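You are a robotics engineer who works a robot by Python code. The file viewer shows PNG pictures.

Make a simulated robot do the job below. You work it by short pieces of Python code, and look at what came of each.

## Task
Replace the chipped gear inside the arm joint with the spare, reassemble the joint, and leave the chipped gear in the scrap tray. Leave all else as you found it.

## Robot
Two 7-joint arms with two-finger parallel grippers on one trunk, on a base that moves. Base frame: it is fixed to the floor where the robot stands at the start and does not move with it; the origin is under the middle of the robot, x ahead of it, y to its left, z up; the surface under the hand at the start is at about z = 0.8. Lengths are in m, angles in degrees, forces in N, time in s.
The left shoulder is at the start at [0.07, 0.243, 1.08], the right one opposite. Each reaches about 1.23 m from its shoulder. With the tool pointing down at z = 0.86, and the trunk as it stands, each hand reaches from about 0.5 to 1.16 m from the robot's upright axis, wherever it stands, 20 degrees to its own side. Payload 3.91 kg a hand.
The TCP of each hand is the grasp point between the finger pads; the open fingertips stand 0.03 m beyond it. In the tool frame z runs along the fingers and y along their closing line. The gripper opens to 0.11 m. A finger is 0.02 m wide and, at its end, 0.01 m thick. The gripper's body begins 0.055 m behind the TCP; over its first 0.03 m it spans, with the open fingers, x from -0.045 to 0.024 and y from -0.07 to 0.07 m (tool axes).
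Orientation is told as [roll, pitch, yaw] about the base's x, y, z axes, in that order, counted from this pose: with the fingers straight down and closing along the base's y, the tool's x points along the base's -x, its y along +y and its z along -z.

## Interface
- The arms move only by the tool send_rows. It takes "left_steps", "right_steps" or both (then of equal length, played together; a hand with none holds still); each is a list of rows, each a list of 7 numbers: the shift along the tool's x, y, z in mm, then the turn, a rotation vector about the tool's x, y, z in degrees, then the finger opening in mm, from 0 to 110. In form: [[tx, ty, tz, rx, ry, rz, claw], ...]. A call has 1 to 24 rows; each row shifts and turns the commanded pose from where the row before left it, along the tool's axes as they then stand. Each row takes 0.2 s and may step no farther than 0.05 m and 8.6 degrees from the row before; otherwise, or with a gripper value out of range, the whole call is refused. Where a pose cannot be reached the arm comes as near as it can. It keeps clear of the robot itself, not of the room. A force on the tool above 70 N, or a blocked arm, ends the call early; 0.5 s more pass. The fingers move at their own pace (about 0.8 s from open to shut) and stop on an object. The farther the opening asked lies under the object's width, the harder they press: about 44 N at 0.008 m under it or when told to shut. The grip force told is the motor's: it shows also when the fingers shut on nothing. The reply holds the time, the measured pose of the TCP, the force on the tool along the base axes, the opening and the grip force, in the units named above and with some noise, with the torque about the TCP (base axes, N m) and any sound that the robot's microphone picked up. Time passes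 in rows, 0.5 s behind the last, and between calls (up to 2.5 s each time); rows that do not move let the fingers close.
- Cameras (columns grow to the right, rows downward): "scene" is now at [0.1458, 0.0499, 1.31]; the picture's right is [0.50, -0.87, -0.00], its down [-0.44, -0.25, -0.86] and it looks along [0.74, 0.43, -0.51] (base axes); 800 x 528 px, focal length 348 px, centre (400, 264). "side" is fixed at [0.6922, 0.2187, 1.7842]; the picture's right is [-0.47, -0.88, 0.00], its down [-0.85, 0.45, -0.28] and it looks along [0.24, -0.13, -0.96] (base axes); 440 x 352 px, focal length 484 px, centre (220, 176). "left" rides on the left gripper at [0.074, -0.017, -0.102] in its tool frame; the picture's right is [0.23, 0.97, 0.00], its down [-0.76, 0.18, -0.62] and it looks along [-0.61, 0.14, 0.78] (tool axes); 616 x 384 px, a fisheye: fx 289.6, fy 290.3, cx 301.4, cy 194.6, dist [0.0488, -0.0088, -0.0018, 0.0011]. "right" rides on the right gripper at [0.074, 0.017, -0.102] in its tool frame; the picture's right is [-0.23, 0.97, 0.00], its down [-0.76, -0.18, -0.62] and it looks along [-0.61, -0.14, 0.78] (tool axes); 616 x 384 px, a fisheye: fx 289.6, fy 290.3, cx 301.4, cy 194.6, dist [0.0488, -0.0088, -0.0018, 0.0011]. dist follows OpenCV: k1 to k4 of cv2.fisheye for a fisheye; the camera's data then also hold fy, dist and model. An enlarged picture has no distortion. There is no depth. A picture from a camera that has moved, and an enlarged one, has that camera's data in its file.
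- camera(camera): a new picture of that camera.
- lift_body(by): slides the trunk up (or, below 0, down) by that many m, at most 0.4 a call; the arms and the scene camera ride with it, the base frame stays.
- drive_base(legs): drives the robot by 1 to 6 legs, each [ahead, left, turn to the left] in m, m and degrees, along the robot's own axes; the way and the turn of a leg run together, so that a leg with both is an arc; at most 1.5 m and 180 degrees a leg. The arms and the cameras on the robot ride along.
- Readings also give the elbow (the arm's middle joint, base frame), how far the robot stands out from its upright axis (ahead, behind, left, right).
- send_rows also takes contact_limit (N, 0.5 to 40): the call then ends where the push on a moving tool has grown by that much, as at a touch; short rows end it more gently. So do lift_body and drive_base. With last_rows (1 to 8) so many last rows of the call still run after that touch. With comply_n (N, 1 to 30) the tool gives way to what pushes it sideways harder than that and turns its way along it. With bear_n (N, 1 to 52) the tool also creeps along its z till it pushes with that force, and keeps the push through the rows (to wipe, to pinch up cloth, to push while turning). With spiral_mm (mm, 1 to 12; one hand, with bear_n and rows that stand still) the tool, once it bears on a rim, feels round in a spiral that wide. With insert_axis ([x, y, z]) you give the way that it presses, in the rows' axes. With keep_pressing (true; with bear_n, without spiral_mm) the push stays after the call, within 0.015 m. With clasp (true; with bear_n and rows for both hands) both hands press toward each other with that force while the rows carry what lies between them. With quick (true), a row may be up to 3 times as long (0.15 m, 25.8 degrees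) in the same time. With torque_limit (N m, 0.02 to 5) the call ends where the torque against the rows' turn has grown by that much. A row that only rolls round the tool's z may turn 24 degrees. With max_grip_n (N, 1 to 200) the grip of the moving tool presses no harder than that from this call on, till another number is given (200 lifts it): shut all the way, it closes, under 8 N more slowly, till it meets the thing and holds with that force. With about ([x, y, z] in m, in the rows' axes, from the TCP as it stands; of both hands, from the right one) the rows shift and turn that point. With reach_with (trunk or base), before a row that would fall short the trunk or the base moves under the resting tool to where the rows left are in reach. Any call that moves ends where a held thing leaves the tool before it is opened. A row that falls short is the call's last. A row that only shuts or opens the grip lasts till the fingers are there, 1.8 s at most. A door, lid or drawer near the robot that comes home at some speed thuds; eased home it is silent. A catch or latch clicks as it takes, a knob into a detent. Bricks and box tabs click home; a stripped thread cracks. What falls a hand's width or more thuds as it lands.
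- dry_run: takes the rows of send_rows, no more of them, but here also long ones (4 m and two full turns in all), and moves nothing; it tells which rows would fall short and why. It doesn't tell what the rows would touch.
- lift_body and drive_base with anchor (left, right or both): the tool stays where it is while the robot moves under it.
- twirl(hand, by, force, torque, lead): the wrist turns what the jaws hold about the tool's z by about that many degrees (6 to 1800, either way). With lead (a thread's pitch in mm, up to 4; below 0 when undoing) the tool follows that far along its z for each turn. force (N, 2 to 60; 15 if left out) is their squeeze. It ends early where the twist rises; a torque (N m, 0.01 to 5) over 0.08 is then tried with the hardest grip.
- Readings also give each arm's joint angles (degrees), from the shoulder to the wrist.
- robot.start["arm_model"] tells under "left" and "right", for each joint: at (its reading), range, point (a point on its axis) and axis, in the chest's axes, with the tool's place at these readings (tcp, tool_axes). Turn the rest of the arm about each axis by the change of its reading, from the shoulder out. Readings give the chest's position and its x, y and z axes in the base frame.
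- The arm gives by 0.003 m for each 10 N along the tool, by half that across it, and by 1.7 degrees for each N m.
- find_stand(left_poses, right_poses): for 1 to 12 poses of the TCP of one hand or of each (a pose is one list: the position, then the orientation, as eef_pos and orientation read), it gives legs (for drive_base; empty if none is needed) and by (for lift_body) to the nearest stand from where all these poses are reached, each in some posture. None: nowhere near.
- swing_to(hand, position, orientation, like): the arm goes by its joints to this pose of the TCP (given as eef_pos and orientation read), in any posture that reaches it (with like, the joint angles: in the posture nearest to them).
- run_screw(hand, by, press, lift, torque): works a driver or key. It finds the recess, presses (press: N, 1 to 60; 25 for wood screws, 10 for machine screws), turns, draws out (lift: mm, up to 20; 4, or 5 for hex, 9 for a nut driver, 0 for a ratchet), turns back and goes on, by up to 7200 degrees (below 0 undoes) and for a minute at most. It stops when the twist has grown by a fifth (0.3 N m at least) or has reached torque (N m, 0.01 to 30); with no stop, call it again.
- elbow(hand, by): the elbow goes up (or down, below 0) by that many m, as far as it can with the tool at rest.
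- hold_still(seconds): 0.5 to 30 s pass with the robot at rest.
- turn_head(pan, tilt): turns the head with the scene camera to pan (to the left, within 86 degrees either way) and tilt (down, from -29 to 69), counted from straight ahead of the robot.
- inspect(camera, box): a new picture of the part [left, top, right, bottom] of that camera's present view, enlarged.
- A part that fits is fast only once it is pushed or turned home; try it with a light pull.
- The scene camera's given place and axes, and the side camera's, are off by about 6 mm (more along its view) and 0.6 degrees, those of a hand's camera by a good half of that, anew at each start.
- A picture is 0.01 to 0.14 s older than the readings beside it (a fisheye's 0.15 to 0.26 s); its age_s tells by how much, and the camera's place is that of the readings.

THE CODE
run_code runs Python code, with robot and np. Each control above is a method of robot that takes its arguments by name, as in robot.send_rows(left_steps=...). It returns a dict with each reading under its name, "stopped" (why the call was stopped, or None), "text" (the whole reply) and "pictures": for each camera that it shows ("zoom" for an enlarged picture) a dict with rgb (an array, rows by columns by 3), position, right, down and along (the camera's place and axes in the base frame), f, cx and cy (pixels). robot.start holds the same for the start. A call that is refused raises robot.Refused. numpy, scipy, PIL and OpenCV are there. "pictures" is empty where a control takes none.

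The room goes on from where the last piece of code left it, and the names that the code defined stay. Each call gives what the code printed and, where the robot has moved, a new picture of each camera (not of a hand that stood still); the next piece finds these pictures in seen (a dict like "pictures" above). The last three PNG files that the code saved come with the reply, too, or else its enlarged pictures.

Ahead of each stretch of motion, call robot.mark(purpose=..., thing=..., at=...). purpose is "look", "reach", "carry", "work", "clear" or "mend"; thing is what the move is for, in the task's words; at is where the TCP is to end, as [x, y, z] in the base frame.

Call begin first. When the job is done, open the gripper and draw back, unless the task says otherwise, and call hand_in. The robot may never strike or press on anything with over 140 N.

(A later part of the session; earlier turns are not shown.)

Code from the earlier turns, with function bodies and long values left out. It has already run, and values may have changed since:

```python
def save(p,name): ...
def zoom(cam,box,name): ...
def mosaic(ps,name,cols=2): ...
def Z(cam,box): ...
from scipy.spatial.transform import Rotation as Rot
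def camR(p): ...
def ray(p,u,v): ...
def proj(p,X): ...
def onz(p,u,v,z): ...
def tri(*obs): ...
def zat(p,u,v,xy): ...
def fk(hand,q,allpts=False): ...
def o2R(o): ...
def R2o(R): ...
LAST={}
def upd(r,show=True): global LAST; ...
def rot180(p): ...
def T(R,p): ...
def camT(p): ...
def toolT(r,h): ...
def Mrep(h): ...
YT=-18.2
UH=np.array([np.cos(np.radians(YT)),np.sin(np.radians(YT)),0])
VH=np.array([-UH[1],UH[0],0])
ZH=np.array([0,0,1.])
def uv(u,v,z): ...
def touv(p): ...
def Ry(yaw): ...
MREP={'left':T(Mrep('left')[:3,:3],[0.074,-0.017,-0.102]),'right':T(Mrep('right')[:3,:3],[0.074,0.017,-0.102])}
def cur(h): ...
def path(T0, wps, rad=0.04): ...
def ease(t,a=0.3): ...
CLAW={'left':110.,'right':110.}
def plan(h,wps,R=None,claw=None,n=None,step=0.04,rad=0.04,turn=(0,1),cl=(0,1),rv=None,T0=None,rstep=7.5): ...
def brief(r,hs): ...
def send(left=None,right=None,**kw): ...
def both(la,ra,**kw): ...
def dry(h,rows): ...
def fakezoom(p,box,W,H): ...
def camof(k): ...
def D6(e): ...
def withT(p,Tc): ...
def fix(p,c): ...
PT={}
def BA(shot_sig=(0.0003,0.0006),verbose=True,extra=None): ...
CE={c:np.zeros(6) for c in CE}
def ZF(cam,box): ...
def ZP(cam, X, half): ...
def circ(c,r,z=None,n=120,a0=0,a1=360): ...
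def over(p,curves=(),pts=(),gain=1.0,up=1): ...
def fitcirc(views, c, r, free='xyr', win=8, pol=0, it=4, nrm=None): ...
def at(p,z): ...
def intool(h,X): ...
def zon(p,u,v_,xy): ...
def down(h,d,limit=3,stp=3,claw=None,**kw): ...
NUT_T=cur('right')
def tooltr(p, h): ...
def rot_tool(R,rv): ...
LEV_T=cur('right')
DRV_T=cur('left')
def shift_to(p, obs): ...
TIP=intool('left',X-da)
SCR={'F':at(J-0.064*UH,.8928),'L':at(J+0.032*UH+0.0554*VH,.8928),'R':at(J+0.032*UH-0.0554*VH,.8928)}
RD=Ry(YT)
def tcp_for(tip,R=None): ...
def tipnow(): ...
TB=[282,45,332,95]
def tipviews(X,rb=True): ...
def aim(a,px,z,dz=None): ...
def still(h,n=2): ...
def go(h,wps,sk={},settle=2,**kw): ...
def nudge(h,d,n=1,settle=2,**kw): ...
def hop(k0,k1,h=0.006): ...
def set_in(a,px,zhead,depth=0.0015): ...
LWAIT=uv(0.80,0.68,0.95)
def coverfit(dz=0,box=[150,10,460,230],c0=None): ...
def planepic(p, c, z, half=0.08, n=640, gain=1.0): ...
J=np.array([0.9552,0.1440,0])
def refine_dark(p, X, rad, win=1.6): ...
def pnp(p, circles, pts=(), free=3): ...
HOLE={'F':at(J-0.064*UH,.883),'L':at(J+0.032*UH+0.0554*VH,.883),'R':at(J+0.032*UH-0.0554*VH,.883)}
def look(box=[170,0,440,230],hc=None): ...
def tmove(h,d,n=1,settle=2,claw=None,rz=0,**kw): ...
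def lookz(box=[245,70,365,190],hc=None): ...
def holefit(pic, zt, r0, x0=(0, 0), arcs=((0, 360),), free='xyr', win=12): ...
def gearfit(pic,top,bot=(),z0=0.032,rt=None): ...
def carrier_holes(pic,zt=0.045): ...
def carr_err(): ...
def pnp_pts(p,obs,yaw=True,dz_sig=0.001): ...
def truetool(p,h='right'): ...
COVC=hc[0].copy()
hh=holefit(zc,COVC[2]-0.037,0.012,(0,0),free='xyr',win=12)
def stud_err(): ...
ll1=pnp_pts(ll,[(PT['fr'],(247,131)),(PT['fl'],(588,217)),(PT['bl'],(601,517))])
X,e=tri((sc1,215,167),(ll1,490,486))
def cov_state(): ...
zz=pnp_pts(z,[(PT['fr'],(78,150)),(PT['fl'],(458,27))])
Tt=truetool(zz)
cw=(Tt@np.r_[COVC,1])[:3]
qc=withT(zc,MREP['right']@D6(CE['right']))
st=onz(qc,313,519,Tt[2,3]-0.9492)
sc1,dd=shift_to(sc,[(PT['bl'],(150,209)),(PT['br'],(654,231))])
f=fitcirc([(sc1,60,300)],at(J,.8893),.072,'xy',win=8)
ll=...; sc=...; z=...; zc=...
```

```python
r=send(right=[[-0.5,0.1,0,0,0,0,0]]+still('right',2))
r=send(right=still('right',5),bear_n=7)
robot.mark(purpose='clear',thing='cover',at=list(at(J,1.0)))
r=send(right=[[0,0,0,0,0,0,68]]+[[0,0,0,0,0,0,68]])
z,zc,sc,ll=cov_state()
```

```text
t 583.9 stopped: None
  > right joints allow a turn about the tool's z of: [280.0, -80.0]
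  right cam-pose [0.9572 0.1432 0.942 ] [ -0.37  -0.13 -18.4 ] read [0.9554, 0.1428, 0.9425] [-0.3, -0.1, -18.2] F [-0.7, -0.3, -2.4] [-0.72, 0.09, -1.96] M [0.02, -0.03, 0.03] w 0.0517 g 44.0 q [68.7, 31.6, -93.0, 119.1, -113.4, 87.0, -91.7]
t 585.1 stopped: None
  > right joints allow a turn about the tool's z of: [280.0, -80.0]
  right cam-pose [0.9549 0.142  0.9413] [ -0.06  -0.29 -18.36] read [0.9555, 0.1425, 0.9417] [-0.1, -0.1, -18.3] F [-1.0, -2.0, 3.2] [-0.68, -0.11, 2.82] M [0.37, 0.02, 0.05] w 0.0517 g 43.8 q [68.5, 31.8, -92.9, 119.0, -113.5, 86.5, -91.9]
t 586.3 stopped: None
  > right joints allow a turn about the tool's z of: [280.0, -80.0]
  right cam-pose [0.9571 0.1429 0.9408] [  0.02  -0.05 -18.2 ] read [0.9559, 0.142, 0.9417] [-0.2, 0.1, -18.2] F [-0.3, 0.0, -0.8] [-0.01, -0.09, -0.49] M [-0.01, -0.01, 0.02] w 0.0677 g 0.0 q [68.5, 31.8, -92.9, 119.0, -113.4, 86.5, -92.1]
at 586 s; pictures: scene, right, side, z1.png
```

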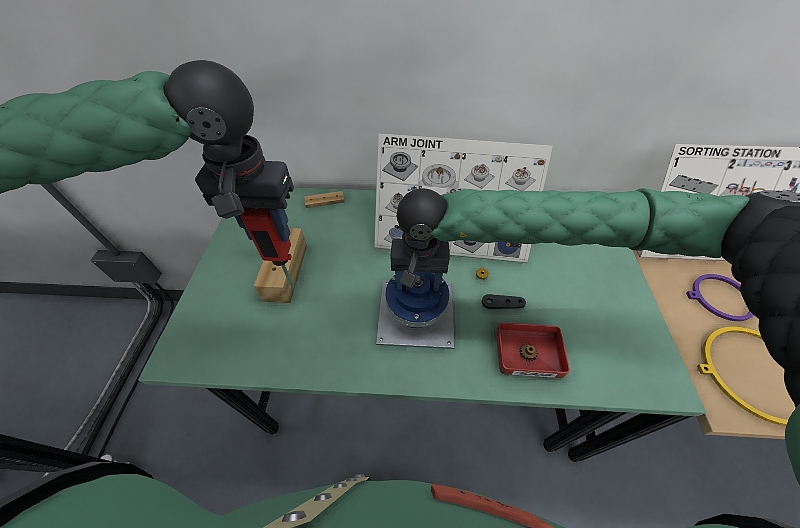

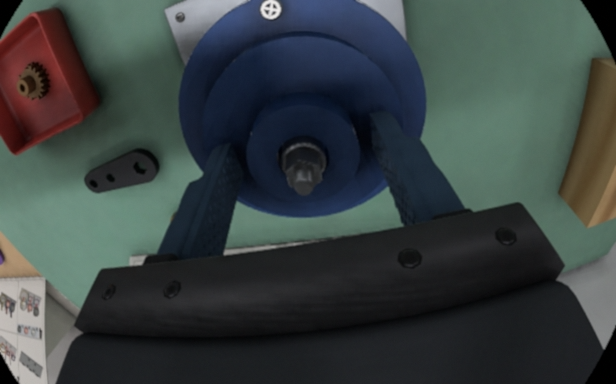

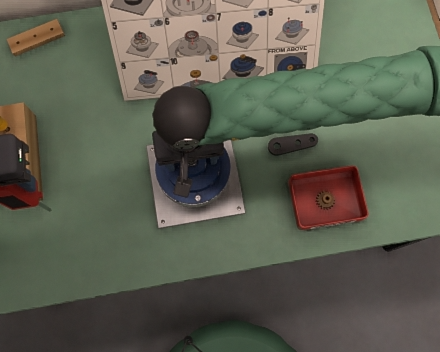

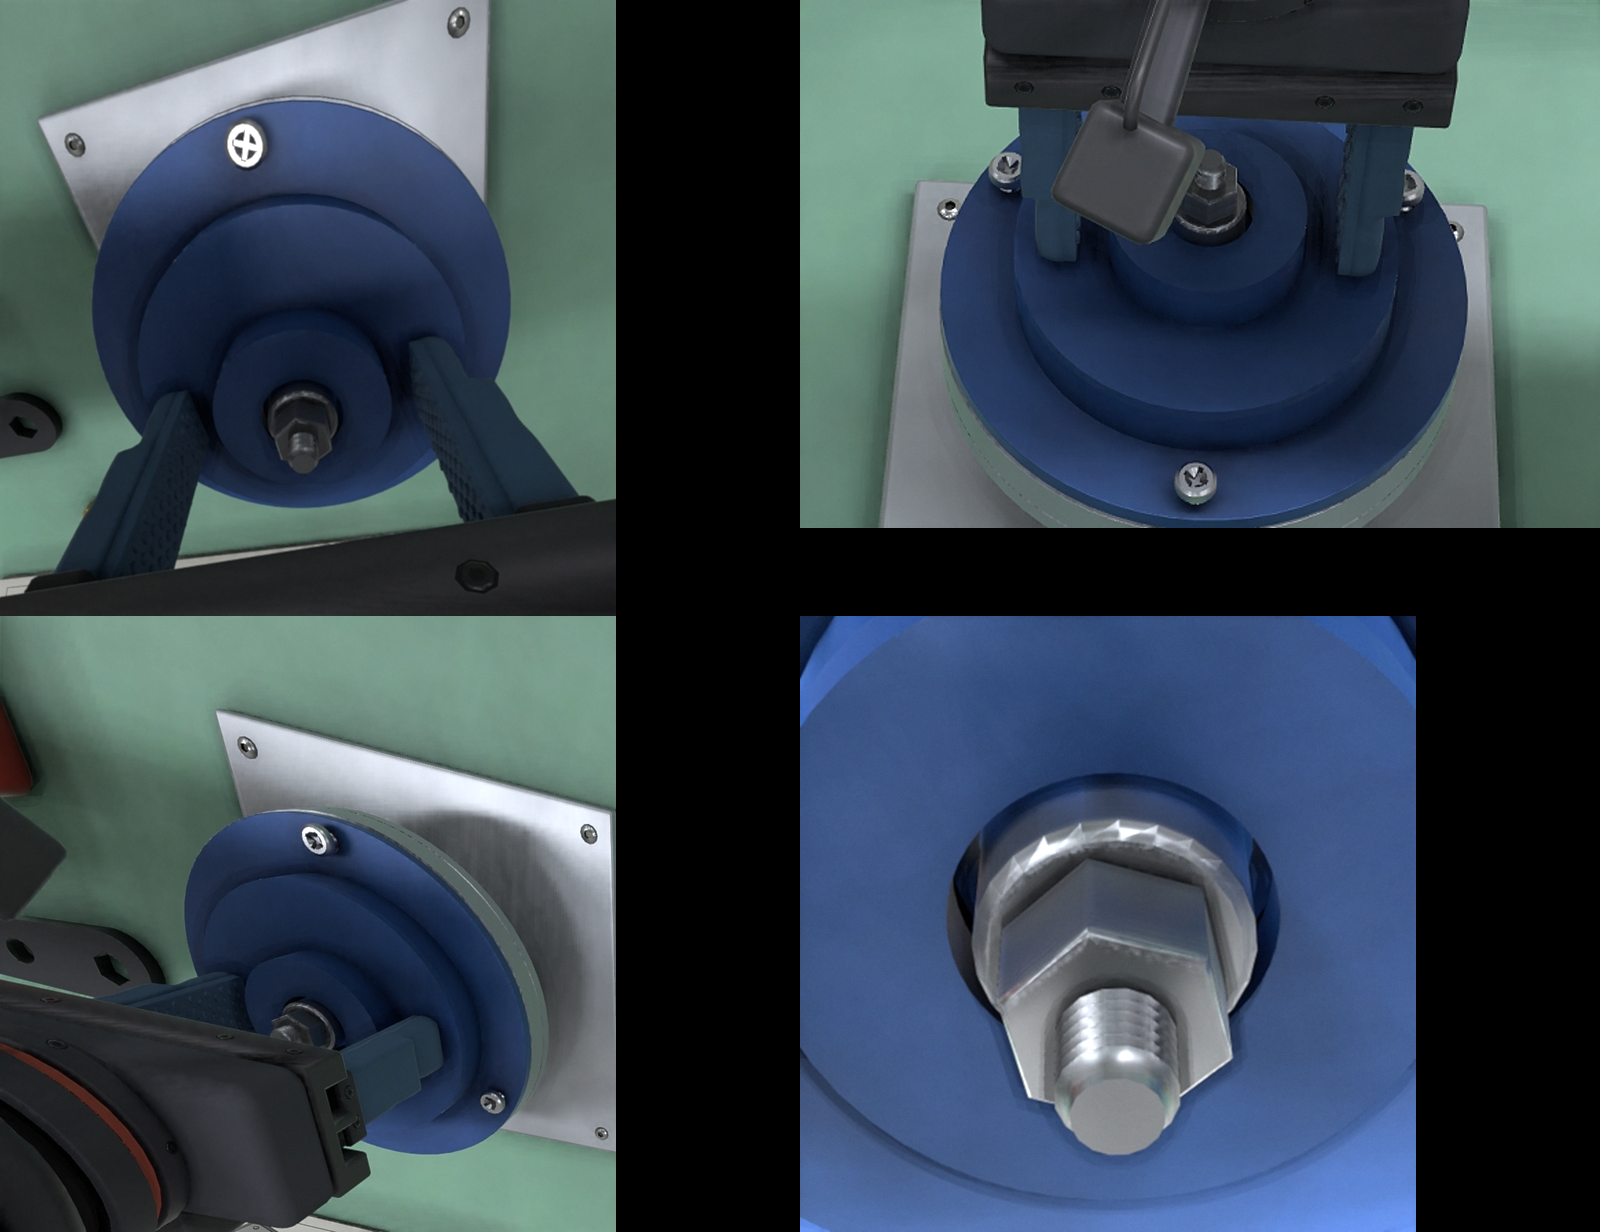

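```python
import inspect as _i
print(CLAW)
print(cur('left')); print(cur('right'))
print(DRV_T, LEV_T, NUT_T, LWAIT, SCR, TB)
```

```text
{'left': 0.0, 'right': 68}
[[-0.9489  0.3156 -0.0012  0.9722]
 [ 0.3156  0.9489 -0.0015  0.3969]
 [ 0.0007 -0.0018 -1.      1.1605]
 [ 0.      0.      0.      1.    ]]
[[-0.95    0.3123  0.001   0.9571]
 [ 0.3123  0.95    0.0001  0.1429]
 [-0.001   0.0004 -1.      0.9408]
 [ 0.      0.      0.      1.    ]]
[[-0.957   0.2902  0.0002  1.1231]
 [ 0.2902  0.957  -0.0011  0.456 ]
 [-0.0005 -0.001  -1.      0.9892]
 [ 0.      0.      0.      1.    ]] [[ 0.3113  0.9503 -0.0035  0.936 ]
 [ 0.9503 -0.3112  0.0051 -0.0439]
 [ 0.0038 -0.0049 -1.      0.8303]
 [ 0.      0.      0.      1.    ]] [[-0.9513  0.3083  0.0004  1.0199]
 [ 0.3083  0.9513 -0.0032 -0.0546]
 [-0.0013 -0.0029 -1.      0.8364]
 [ 0.      0.      0.      1.    ]] [0.9724 0.3961 0.95  ] {'F': array([0.8945, 0.1636, 0.8928]), 'L': array([1.003 , 0.1862, 0.8928]), 'R': array([0.9684, 0.081 , 0.8928])} [282, 45, 332, 95]
at 586 s; pictures: none, as the robot has not moved
```

```python
s=robot.camera(camera='scene')['pictures']['scene']; sd=robot.camera(camera='side')['pictures']['side']; l=robot.camera(camera='left')['pictures']['left']; r=robot.camera(camera='right')['pictures']['right']
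mosaic([s,sd,l,r],'z1.png',2)
TL=cur('left'); BAR=(TL@np.r_[0,0,0.081,1])[:3]; print(BAR, touv(BAR))
a=ZP('scene',BAR,60); b=ZP('side',BAR,50)
mosaic([a,b],'z2.png',2)
print(LAST.get('text'))
```

```text
[0.9721 0.3968 1.0795] [0.7995 0.6806 1.0795]
time: 586.3
left_eef_pos: [0.9733, 0.3959, 1.16]
left_orientation: [-0.2, 0.2, -18.4]
left_contact_force: [0.4, -0.6, -2.0]
left_mean force: [0.17, -0.12, -3.01]
left_moment: [0.0, -0.01, 0.0]
left_width: 0.0421
left_gripper_force: 44.5
left_joint angles: [76.0, 64.4, -75.0, 140.0, 87.5, -96.1, 74.8]
left_elbow: [0.9537, 0.8934, 1.3018]
right_eef_pos: [0.9559, 0.142, 0.9417]
right_orientation: [-0.2, 0.1, -18.2]
right_contact_force: [-0.3, 0.0, -0.8]
right_mean force: [-0.01, -0.09, -0.49]
right_moment: [-0.01, -0.01, 0.02]
right_width: 0.0677
right_gripper_force: 0.0
right_joint angles: [68.5, 31.8, -92.9, 119.0, -113.4, 86.5, -92.1]
right_elbow: [0.7426, -0.3124, 1.1812]
right joints allow a turn about the tool's z of: [280.0, -80.0]
trunk travel left (down, up): [-0.804, 0.136]
robot x, y, heading: [0.4124, 0.3242, -18.5]
stands out: [0.639, 0.27, 0.799, 0.571]
chest position: [0.4229, 0.3223, 1.3579]
chest axes: [[0.9477, -0.3191, -0.0086], [0.3191, 0.9477, -0.0021], [0.0088, -0.0008, 1.0]]
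head pan, tilt: [4.1, 51.9]
at 586 s; pictures: z1.png, z2.png
```

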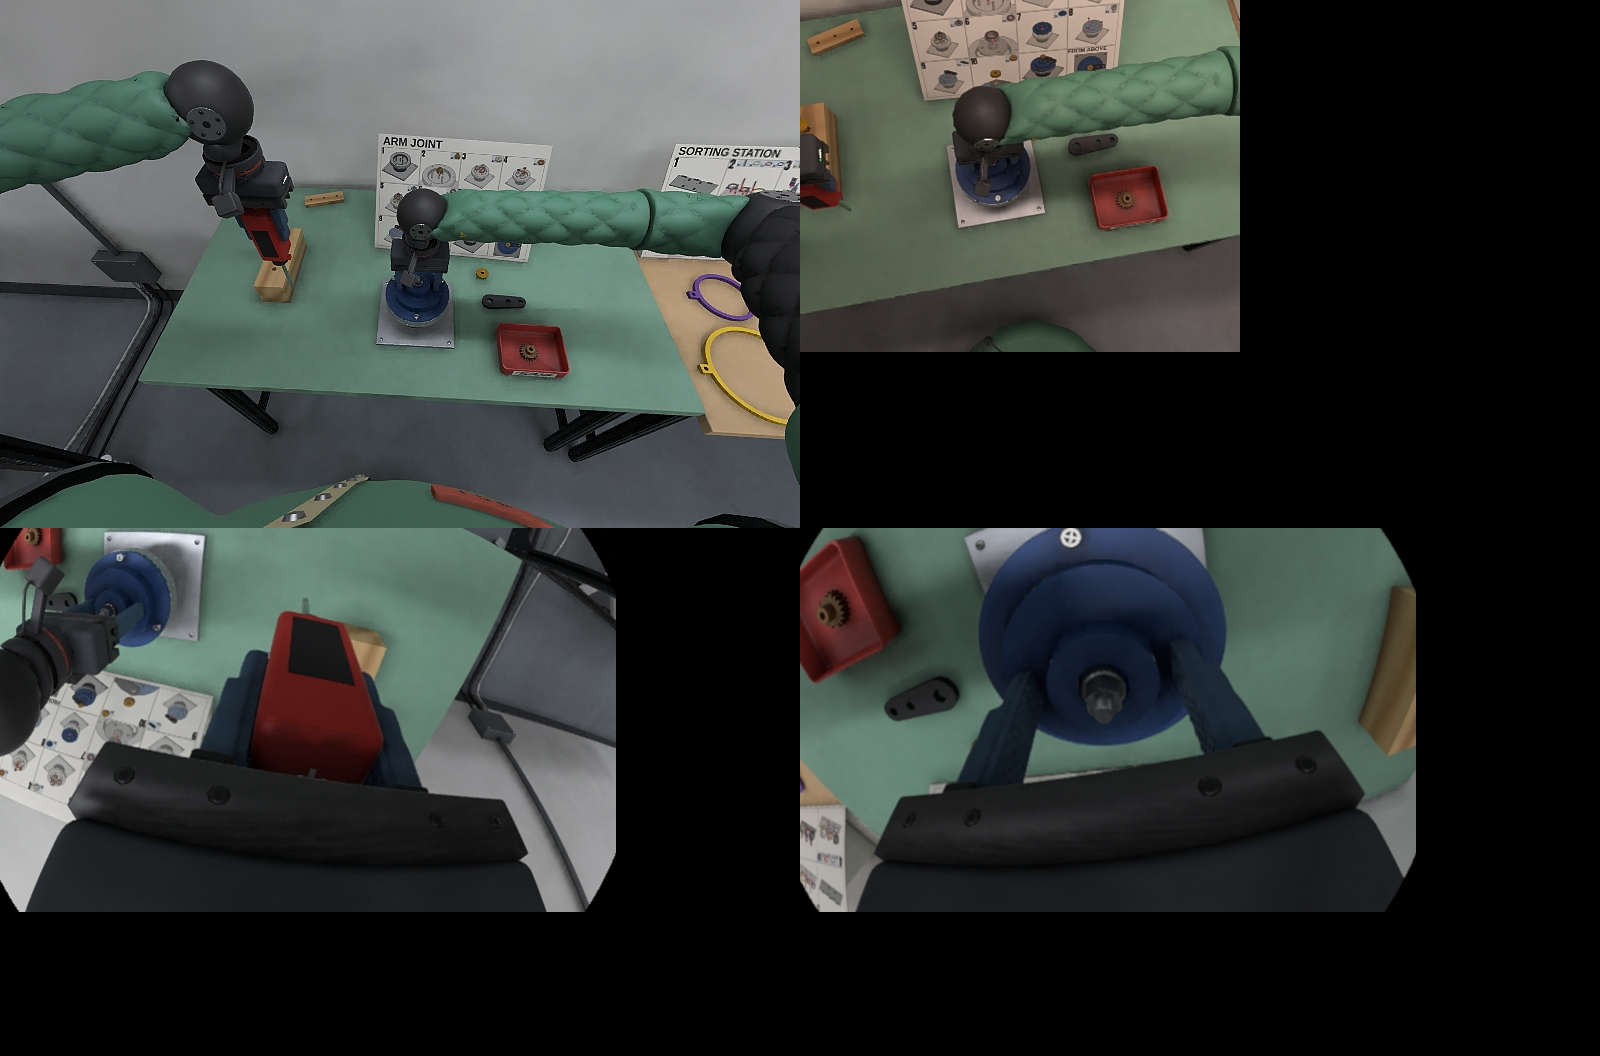

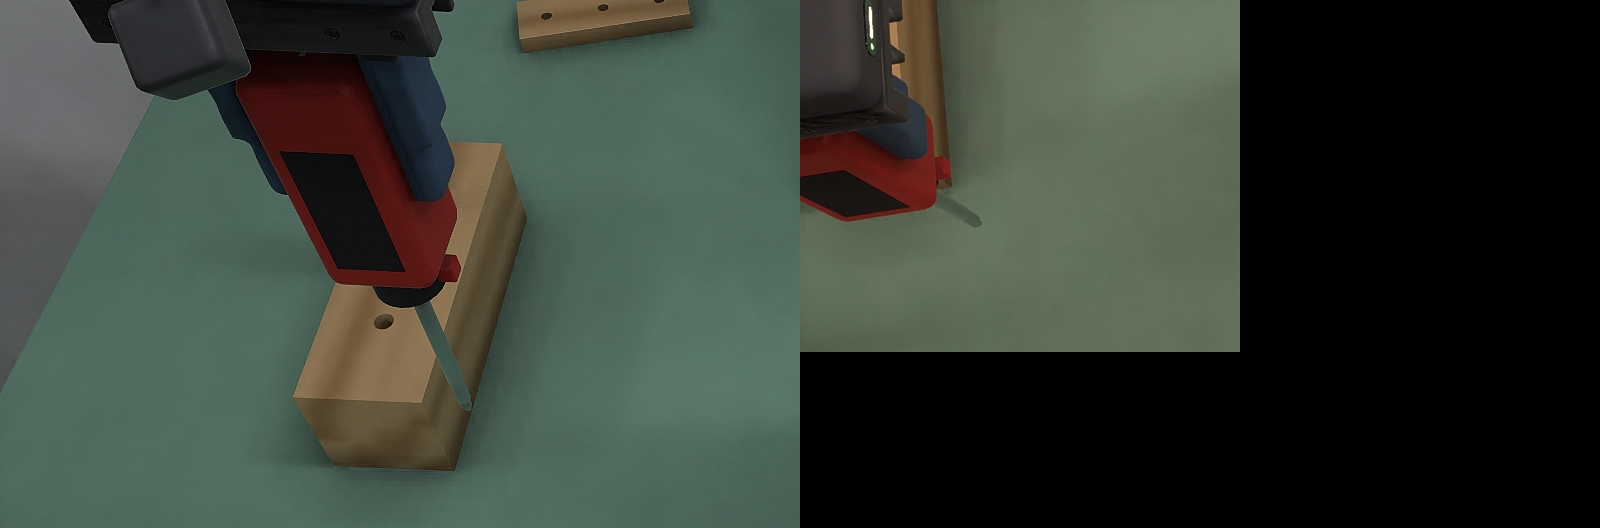

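```python
def rows_from(T0,Ts,cls):
    rows=[]; Tp=T0
    for Tn,c in zip(Ts,cls):
        rows.append([float(x) for x in np.r_[Tp[:3,:3].T@(Tn[:3,3]-Tp[:3,3])*1000,np.degrees(Rot.from_matrix(Tp[:3,:3].T@Tn[:3,:3]).as_rotvec()),c]]); Tp=Tn
    return rows
def poses_from(T0,rows):
    Ts=[];Tp=T0.copy()
    for r in rows:
        D=np.eye(4); D[:3,3]=np.array(r[:3])/1000; D[:3,:3]=Rot.from_rotvec(np.radians(r[3:6])).as_matrix(); Tp=Tp@D; Ts.append(Tp)
    return Ts
def mk(R,p):
    M=np.eye(4); M[:3,:3]=R; M[:3,3]=p; return M
def sm(t,a,b):
    x=np.clip((t-a)/(b-a),0,1); return float(ease(np.array([x]))[0])
def along(T0,wps,rad=0.04):
    pts,L=path(T0,wps,rad)
    return lambda s: np.array([np.interp(s*L[-1],L,pts[:,k]) for k in range(3)])
def box(x,y,z,st=0.012):
    g=[np.linspace(a,b,max(2,int((b-a)/st)+2)) for a,b in(x,y,z)]
    return np.array(np.meshgrid(*g)).reshape(3,-1).T
def handpts(w,driver=False):
    P=[box((-.01,.01),(w/2,w/2+.012),(-.02,.03)),box((-.01,.01),(-w/2-.012,-w/2),(-.02,.03)),box((-.012,.012),(w/2,w/2+.025),(-.055,-.02)),box((-.012,.012),(-w/2-.025,-w/2),(-.055,-.02)),
       box((-.045,.03),(-.07,.07),(-.15,-.055)),box((.05,.105),(-.04,.04),(-.135,-.085)),box((-.055,.055),(-.055,.055),(-.31,-.15))]
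    if driver: P+=[box((-.02,.02),(-.02,.02),(-.04,.07)),box((-.003,.003),(-.003,.003),(.07,.185))]
    return np.vstack(P)
from scipy.spatial import cKDTree
def gap(TLs,TRs,wl=0.042,wr=0.0):
    out=[]
    for i,(A,B) in enumerate(zip(TLs,TRs)):
        PL=handpts(wl,True); PR=handpts(wr[i] if hasattr(wr,'__len__') else wr)
        out.append(cKDTree(PL@A[:3,:3].T+A[:3,3]).query(PR@B[:3,:3].T+B[:3,3])[0].min())
    return np.array(out)
TL0=cur('left'); TR0=cur('right')
TILT=72
RP=Rot.from_rotvec(UH*np.radians(TILT)).as_matrix()@Ry(YT); print('right z dir uv',touv(RP[:,2]),'y',touv(RP[:,1]))
POST=uv(0.78,0.30,1.08)          # the point of the fingertip that meets the bar
PT_TOOL=np.array([0,0.006*np.sign(RP[2,1]),0.030])
TRp=mk(RP,POST-RP@PT_TOOL)
RL180=rot_tool(Ry(YT),[0,0,180])
TLp=mk(RL180,POST+VH*(0.030+0.014)+ZH*0.081)
N=32
fr=along(TR0,[at(TR0[:3,3],1.03),TRp[:3,3]],0.03); wR=Rot.from_matrix(TR0[:3,:3].T@RP).as_rotvec()
wL=Rot.from_matrix(TL0[:3,:3].T@RL180).as_rotvec()
if wL[2]<0: an=np.linalg.norm(wL); wL=wL/an*(an-2*np.pi)
print(np.degrees(wL))
TLs=[];TRs=[];cr=[]
for i in range(1,N+1):
    t=i/N; s=sm(t,0,0.7)
    TRs.append(mk(TR0[:3,:3]@Rot.from_rotvec(wR*sm(t,0.2,0.75)).as_matrix(),fr(s))); cr.append(68*(1-np.clip((t-0.35)/0.2,0,1)))
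    TLs.append(mk(TL0[:3,:3]@Rot.from_rotvec(wL*sm(t,0,1)).as_matrix(),TL0[:3,3]+(TLp[:3,3]-TL0[:3,3])*sm(t,0.2,1)))
rl=rows_from(TL0,TLs,[0]*N); rr=rows_from(TR0,TRs,cr)
for r_ in (rl,rr):
    A=np.array(r_); print(np.linalg.norm(A[:,:3],axis=1).max(),np.linalg.norm(A[:,3:6],axis=1).max())
print((gap(TLs,TRs,wr=np.array(cr)/1000)*1000).round(0))
print(np.array([touv(x[:3,3]) for x in TRs[:14]]).round(3))
print(robot.dry_run(left_steps=rows_from(TL0,TLs[1::2],[0]*16),right_steps=rows_from(TR0,TRs[1::2],cr[1::2]))['text'])
```

```text
right z dir uv [-0.      0.9511 -0.309 ] y [0.     0.309  0.9511]
[ -0.0631   0.1601 179.8029]
18.821184311149015 8.026917292966694
17.504031344477962 5.842393551333126
[121. 120. 118. 116. 114. 112. 110. 110. 117. 133. 151. 168. 181. 190. 198. 204. 197. 189. 176. 162. 146. 130. 111.  94.  77.  62.  50.  40.  33.  27.  24.
  23.]
[[0.865 0.435 0.942]
 [0.865 0.435 0.946]
 [0.865 0.435 0.952]
 [0.865 0.435 0.962]
 [0.865 0.435 0.973]
 [0.865 0.435 0.988]
 [0.864 0.435 1.004]
 [0.862 0.43  1.021]
 [0.857 0.419 1.033]
 [0.849 0.405 1.04 ]
 [0.842 0.39  1.045]
 [0.834 0.375 1.049]
 [0.826 0.36  1.054]
 [0.819 0.345 1.059]]
every row is in reach
at 586 s; pictures: scene, side
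```

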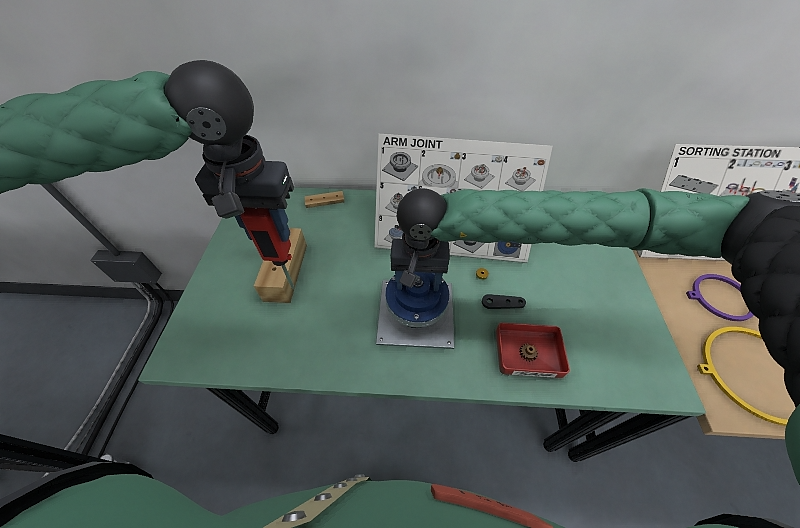

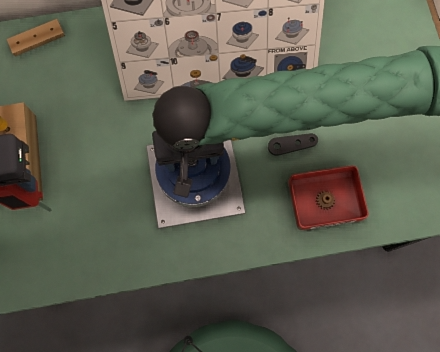

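```python
def trap(t,a):
    v=1/(1-a); t=np.clip(t,0,1)
    return v*t*t/(2*a) if t<a else (1-v*(1-t)**2/(2*a) if t>1-a else v*(t-a/2))
N=24; TLs=[];TRs=[];cr=[]
for i in range(1,N+1):
    t=i/N; s=sm(t,0,0.75)
    TRs.append(mk(TR0[:3,:3]@Rot.from_rotvec(wR*sm(t,0.22,0.8)).as_matrix(),fr(s))); cr.append(68*(1-np.clip((t-0.38)/0.25,0,1)))
    TLs.append(mk(TL0[:3,:3]@Rot.from_rotvec(wL*trap(t,0.11)).as_matrix(),TL0[:3,3]+(TLp[:3,3]-TL0[:3,3])*sm(t,0.2,1)))
rl=rows_from(TL0,TLs,[0]*N); rr=rows_from(TR0,TRs,cr)
for r_ in (rl,rr):
    A=np.array(r_); print(np.linalg.norm(A[:,:3],axis=1).max(),np.linalg.norm(A[:,3:6],axis=1).max())
g=gap(TLs,TRs,wr=np.array(cr)/1000); print((g*1000).round(0))
assert g.min()>0.02
robot.mark(purpose='reach',thing="the driver's direction bar",at=[float(x) for x in TLp[:3,3]])
r=send(rl,rr)
CLAW['right']=0
BAR=(cur('left')@np.r_[0,0,0.081,1])[:3]
FT=(cur('right')@np.r_[PT_TOOL,1])[:3]; print(touv(BAR),touv(FT))
GE=BAR-VH*0.030
a=ZP('scene',GE,30); b=ZP('side',GE,35); c=ZP('right',GE,70)
mosaic([over(x,pts=[GE,FT],gain=1.4) for x in(a,b,c)],'z1.png',2)
```

```text
25.09491241486542 8.417740981388294
21.782794562016992 7.386934375248785
[120. 117. 112. 109. 108. 110. 120. 137. 157. 174. 180. 182. 174. 166. 155. 136. 116.  92.  69.  51.  38.  30.  25.  23.]
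t 592.3 stopped: None
  > left joints allow a turn about the tool's z of: [90.0, -250.0]
  > right joints allow a turn about the tool's z of: [360.0, -10.0]
  left cam-pose [0.8483 0.0812 1.1586] [ -0.21  -0.13 162.07] read [0.8487, 0.0828, 1.1582] [-0.1, -0.1, 161.9] F [-0.3, -0.3, -2.5]  M [0.0, 0.04, 0.01] w 0.0421 g 44.2 q [80.9, 20.6, -82.6, 127.7, 85.3, -98.6, -73.2]
  right cam-pose [0.8241 0.014  1.0823] [ 71.73   0.03 -18.56] read [0.8226, 0.0136, 1.0826] [71.6, -0.1, -18.4] F [-0.2, 0.0, 0.2]  M [0.01, -0.03, -0.03] w 0.0001 g 34.5 q [40.4, 73.0, -65.3, 134.5, -50.3, 31.2, -162.9]
[0.7803 0.3424 1.0776] [0.7786 0.3011 1.0786]
at 592 s; pictures: scene, right, left, side, z1.png
```

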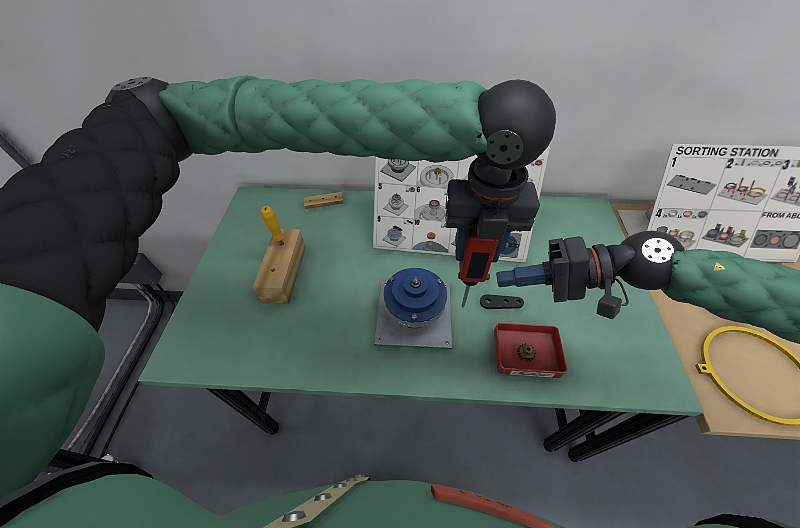

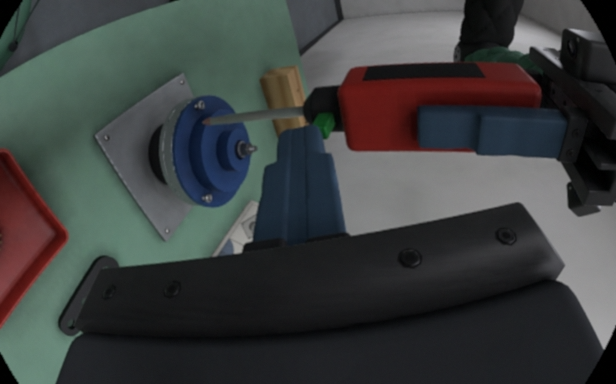

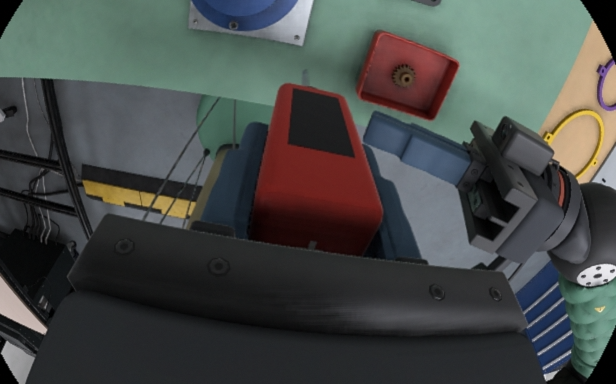

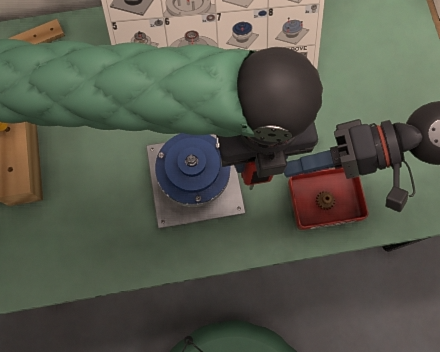

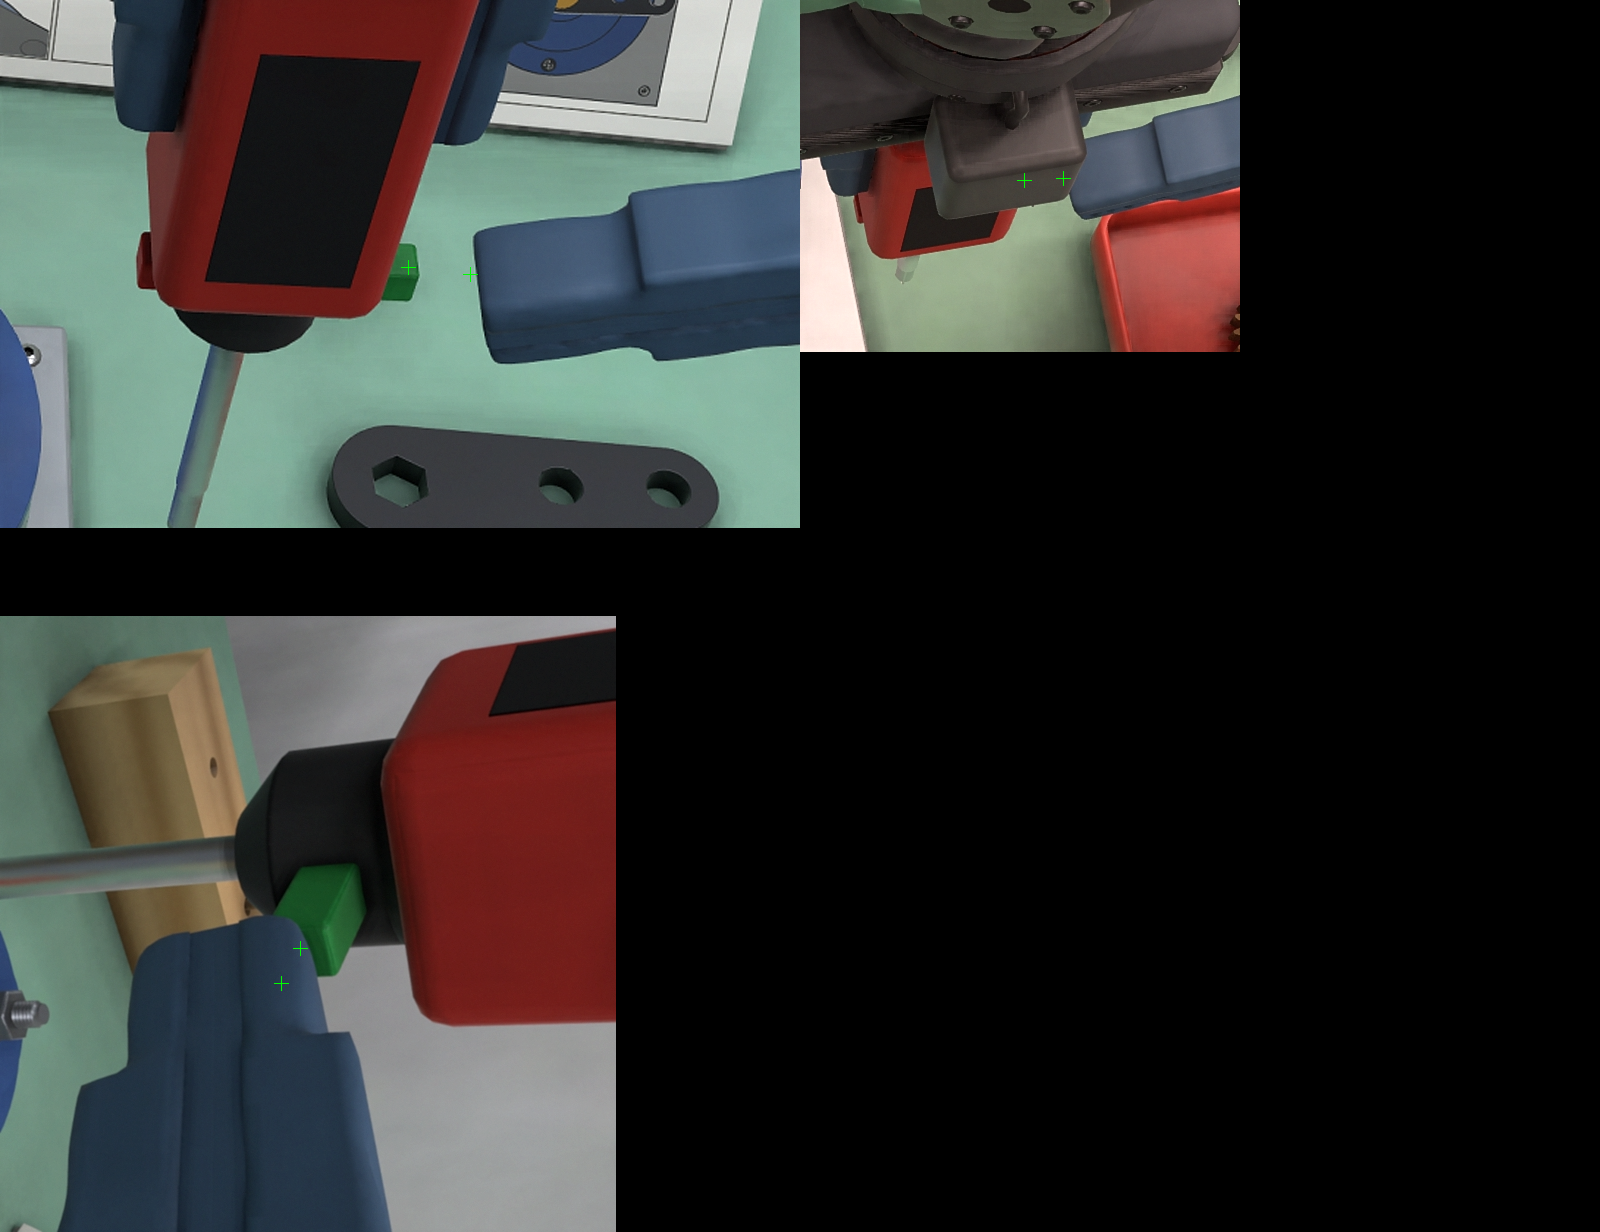

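```python
TL=cur('left'); d=-VH*0.0215
robot.mark(purpose='work',thing="the driver's direction bar",at=[float(x) for x in TL[:3,3]+d])
dv=TL[:3,:3].T@d*1000
rows=[[float(x) for x in dv*f]+[0,0,0,0] for f in [.2,.2,.1,.1,.1,.1,.1,.1]]+still('left',2)
r=send(left=rows,contact_limit=12)
print(r['right_contact_force'])
BAR=(cur('left')@np.r_[0,0,0.081,1])[:3]
FT=(cur('right')@np.r_[PT_TOOL,1])[:3]; print(touv(BAR),touv(FT))
GE=BAR-VH*0.021
a=ZP('scene',BAR,30); c=ZP('right',GE,70)
mosaic([over(x,pts=[GE,FT],gain=1.4) for x in(a,c)],'z1.png',2)
```

```text
t 594.4 stopped: None
  > left joints allow a turn about the tool's z of: [90.0, -240.0]
  > heard: click
  left cam-pose [0.8408 0.0613 1.159 ] [ -0.44  -0.28 162.02] read [0.8414, 0.0601, 1.1594] [-0.4, -0.2, 162.0] F [-0.1, 1.0, -3.8] [-0.27, 1.26, -3.2] M [0.12, 0.01, 0.0] w 0.0421 g 44.3 q [81.0, 18.1, -82.8, 125.9, 85.4, -98.8, -72.6]
[0.1, -1.6, 0.2]
[0.7792 0.3215 1.078 ] [0.7787 0.3    1.0791]
at 594 s; pictures: scene, left, side, z1.png
```

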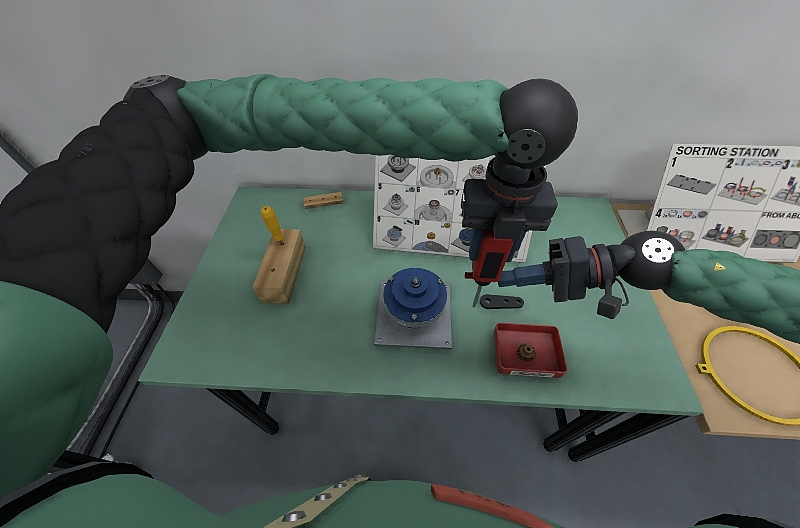

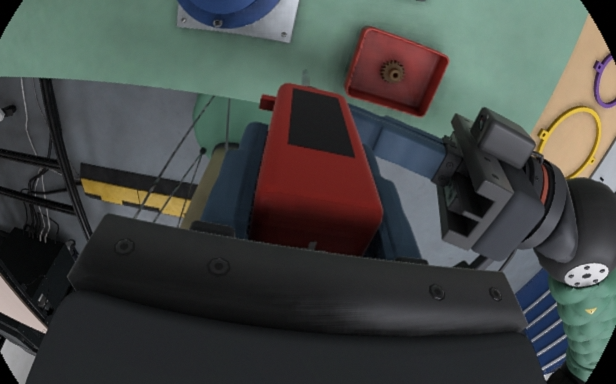

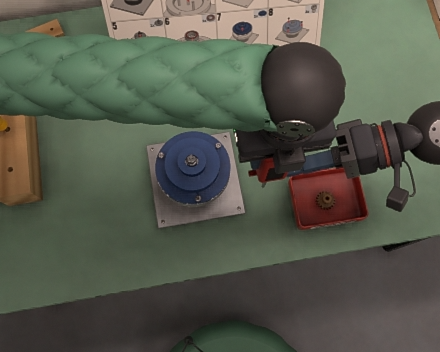

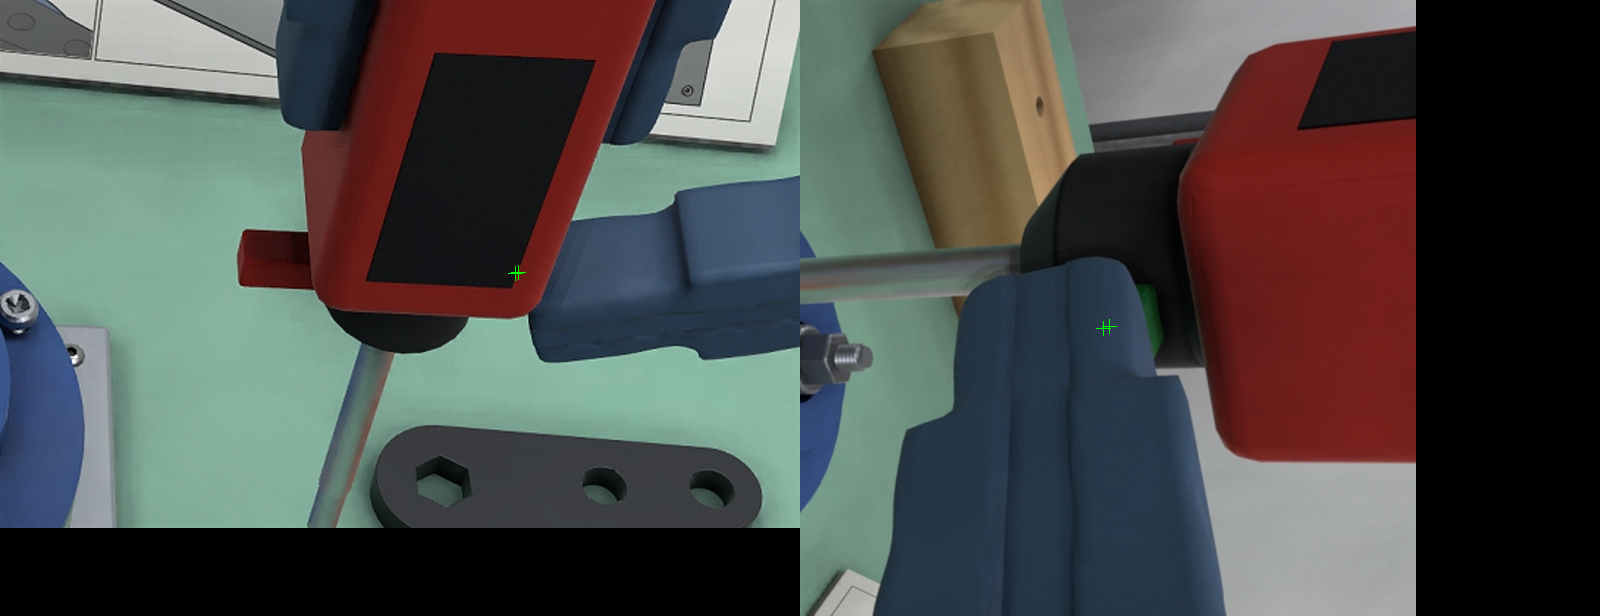

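```python
TL0=cur('left'); TRp=cur('right')
X=SCR['F']+[0,0,0.005]
end=tcp_for(X+[0,0,0.006])
fl=along(TL0,[at(end,TL0[2,3]-0.01),end],0.04)
wL=Rot.from_matrix(TL0[:3,:3].T@RD).as_rotvec()
if wL[2]>0: an=np.linalg.norm(wL); wL=wL/an*(an-2*np.pi)
print(np.degrees(wL))
N=24; TLs=[mk(TL0[:3,:3]@Rot.from_rotvec(wL*trap(i/N,0.11)).as_matrix(),fl(trap(i/N,0.11)**0.8*0.90)) for i in range(1,N+1)]
rl=rows_from(TL0,TLs,[0]*N); A=np.array(rl); print(np.linalg.norm(A[:,:3],axis=1).max(),np.linalg.norm(A[:,3:6],axis=1).max())
print((gap(TLs,[TRp]*N)*1000).round(0))
print(np.array([touv((x@np.r_[TIP,1])[:3]) for x in TLs[::3]+TLs[-1:]]).round(3))
robot.mark(purpose='reach',thing='front cover screw',at=[float(x) for x in end])
r=send(left=rl)
r=go('left',[end],R=RD,n=3,settle=3)
a,b,c=tipviews(X)
```

```text
[  -0.4334   -0.6961 -179.7838]
9.002932473707954 8.416929837567954
[ 5. 10. 14. 21. 27. 34. 41. 49. 57. 66. 75. 82. 85. 88. 91. 95. 98. 98. 98. 98. 99. 98. 96. 96.]
[[0.779 0.325 0.974]
 [0.783 0.349 0.972]
 [0.787 0.371 0.97 ]
 [0.79  0.391 0.968]
 [0.794 0.409 0.965]
 [0.796 0.424 0.955]
 [0.798 0.433 0.94 ]
 [0.799 0.435 0.924]
 [0.799 0.435 0.92 ]]
t 599.7 stopped: None
  > left joints allow a turn about the tool's z of: [270.0, -80.0]
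  left cam-pose [0.8964 0.1603 1.1047] [ -0.1   -0.3  -18.27] read [0.895, 0.1605, 1.1056] [0.0, -0.2, -18.4] F [-0.3, -0.6, -3.1]  M [0.02, -0.03, -0.02] w 0.0421 g 44.3 q [74.1, 32.1, -81.9, 131.6, 79.0, -98.3, 97.9]
t 600.9 stopped: None
  > left joints allow a turn about the tool's z of: [270.0, -80.0]
  left cam-pose [0.893  0.166  1.0904] [ -0.19  -0.23 -18.34] read [0.8921, 0.1659, 1.089] [0.1, -0.1, -18.5] F [0.0, -0.2, -3.1] [-0.07, -0.35, -3.53] M [0.0, 0.01, -0.02] w 0.0421 g 44.2 q [73.0, 32.7, -82.8, 132.0, 77.2, -97.7, 97.6]
at 601 s; pictures: scene, left, side, z1.png
```

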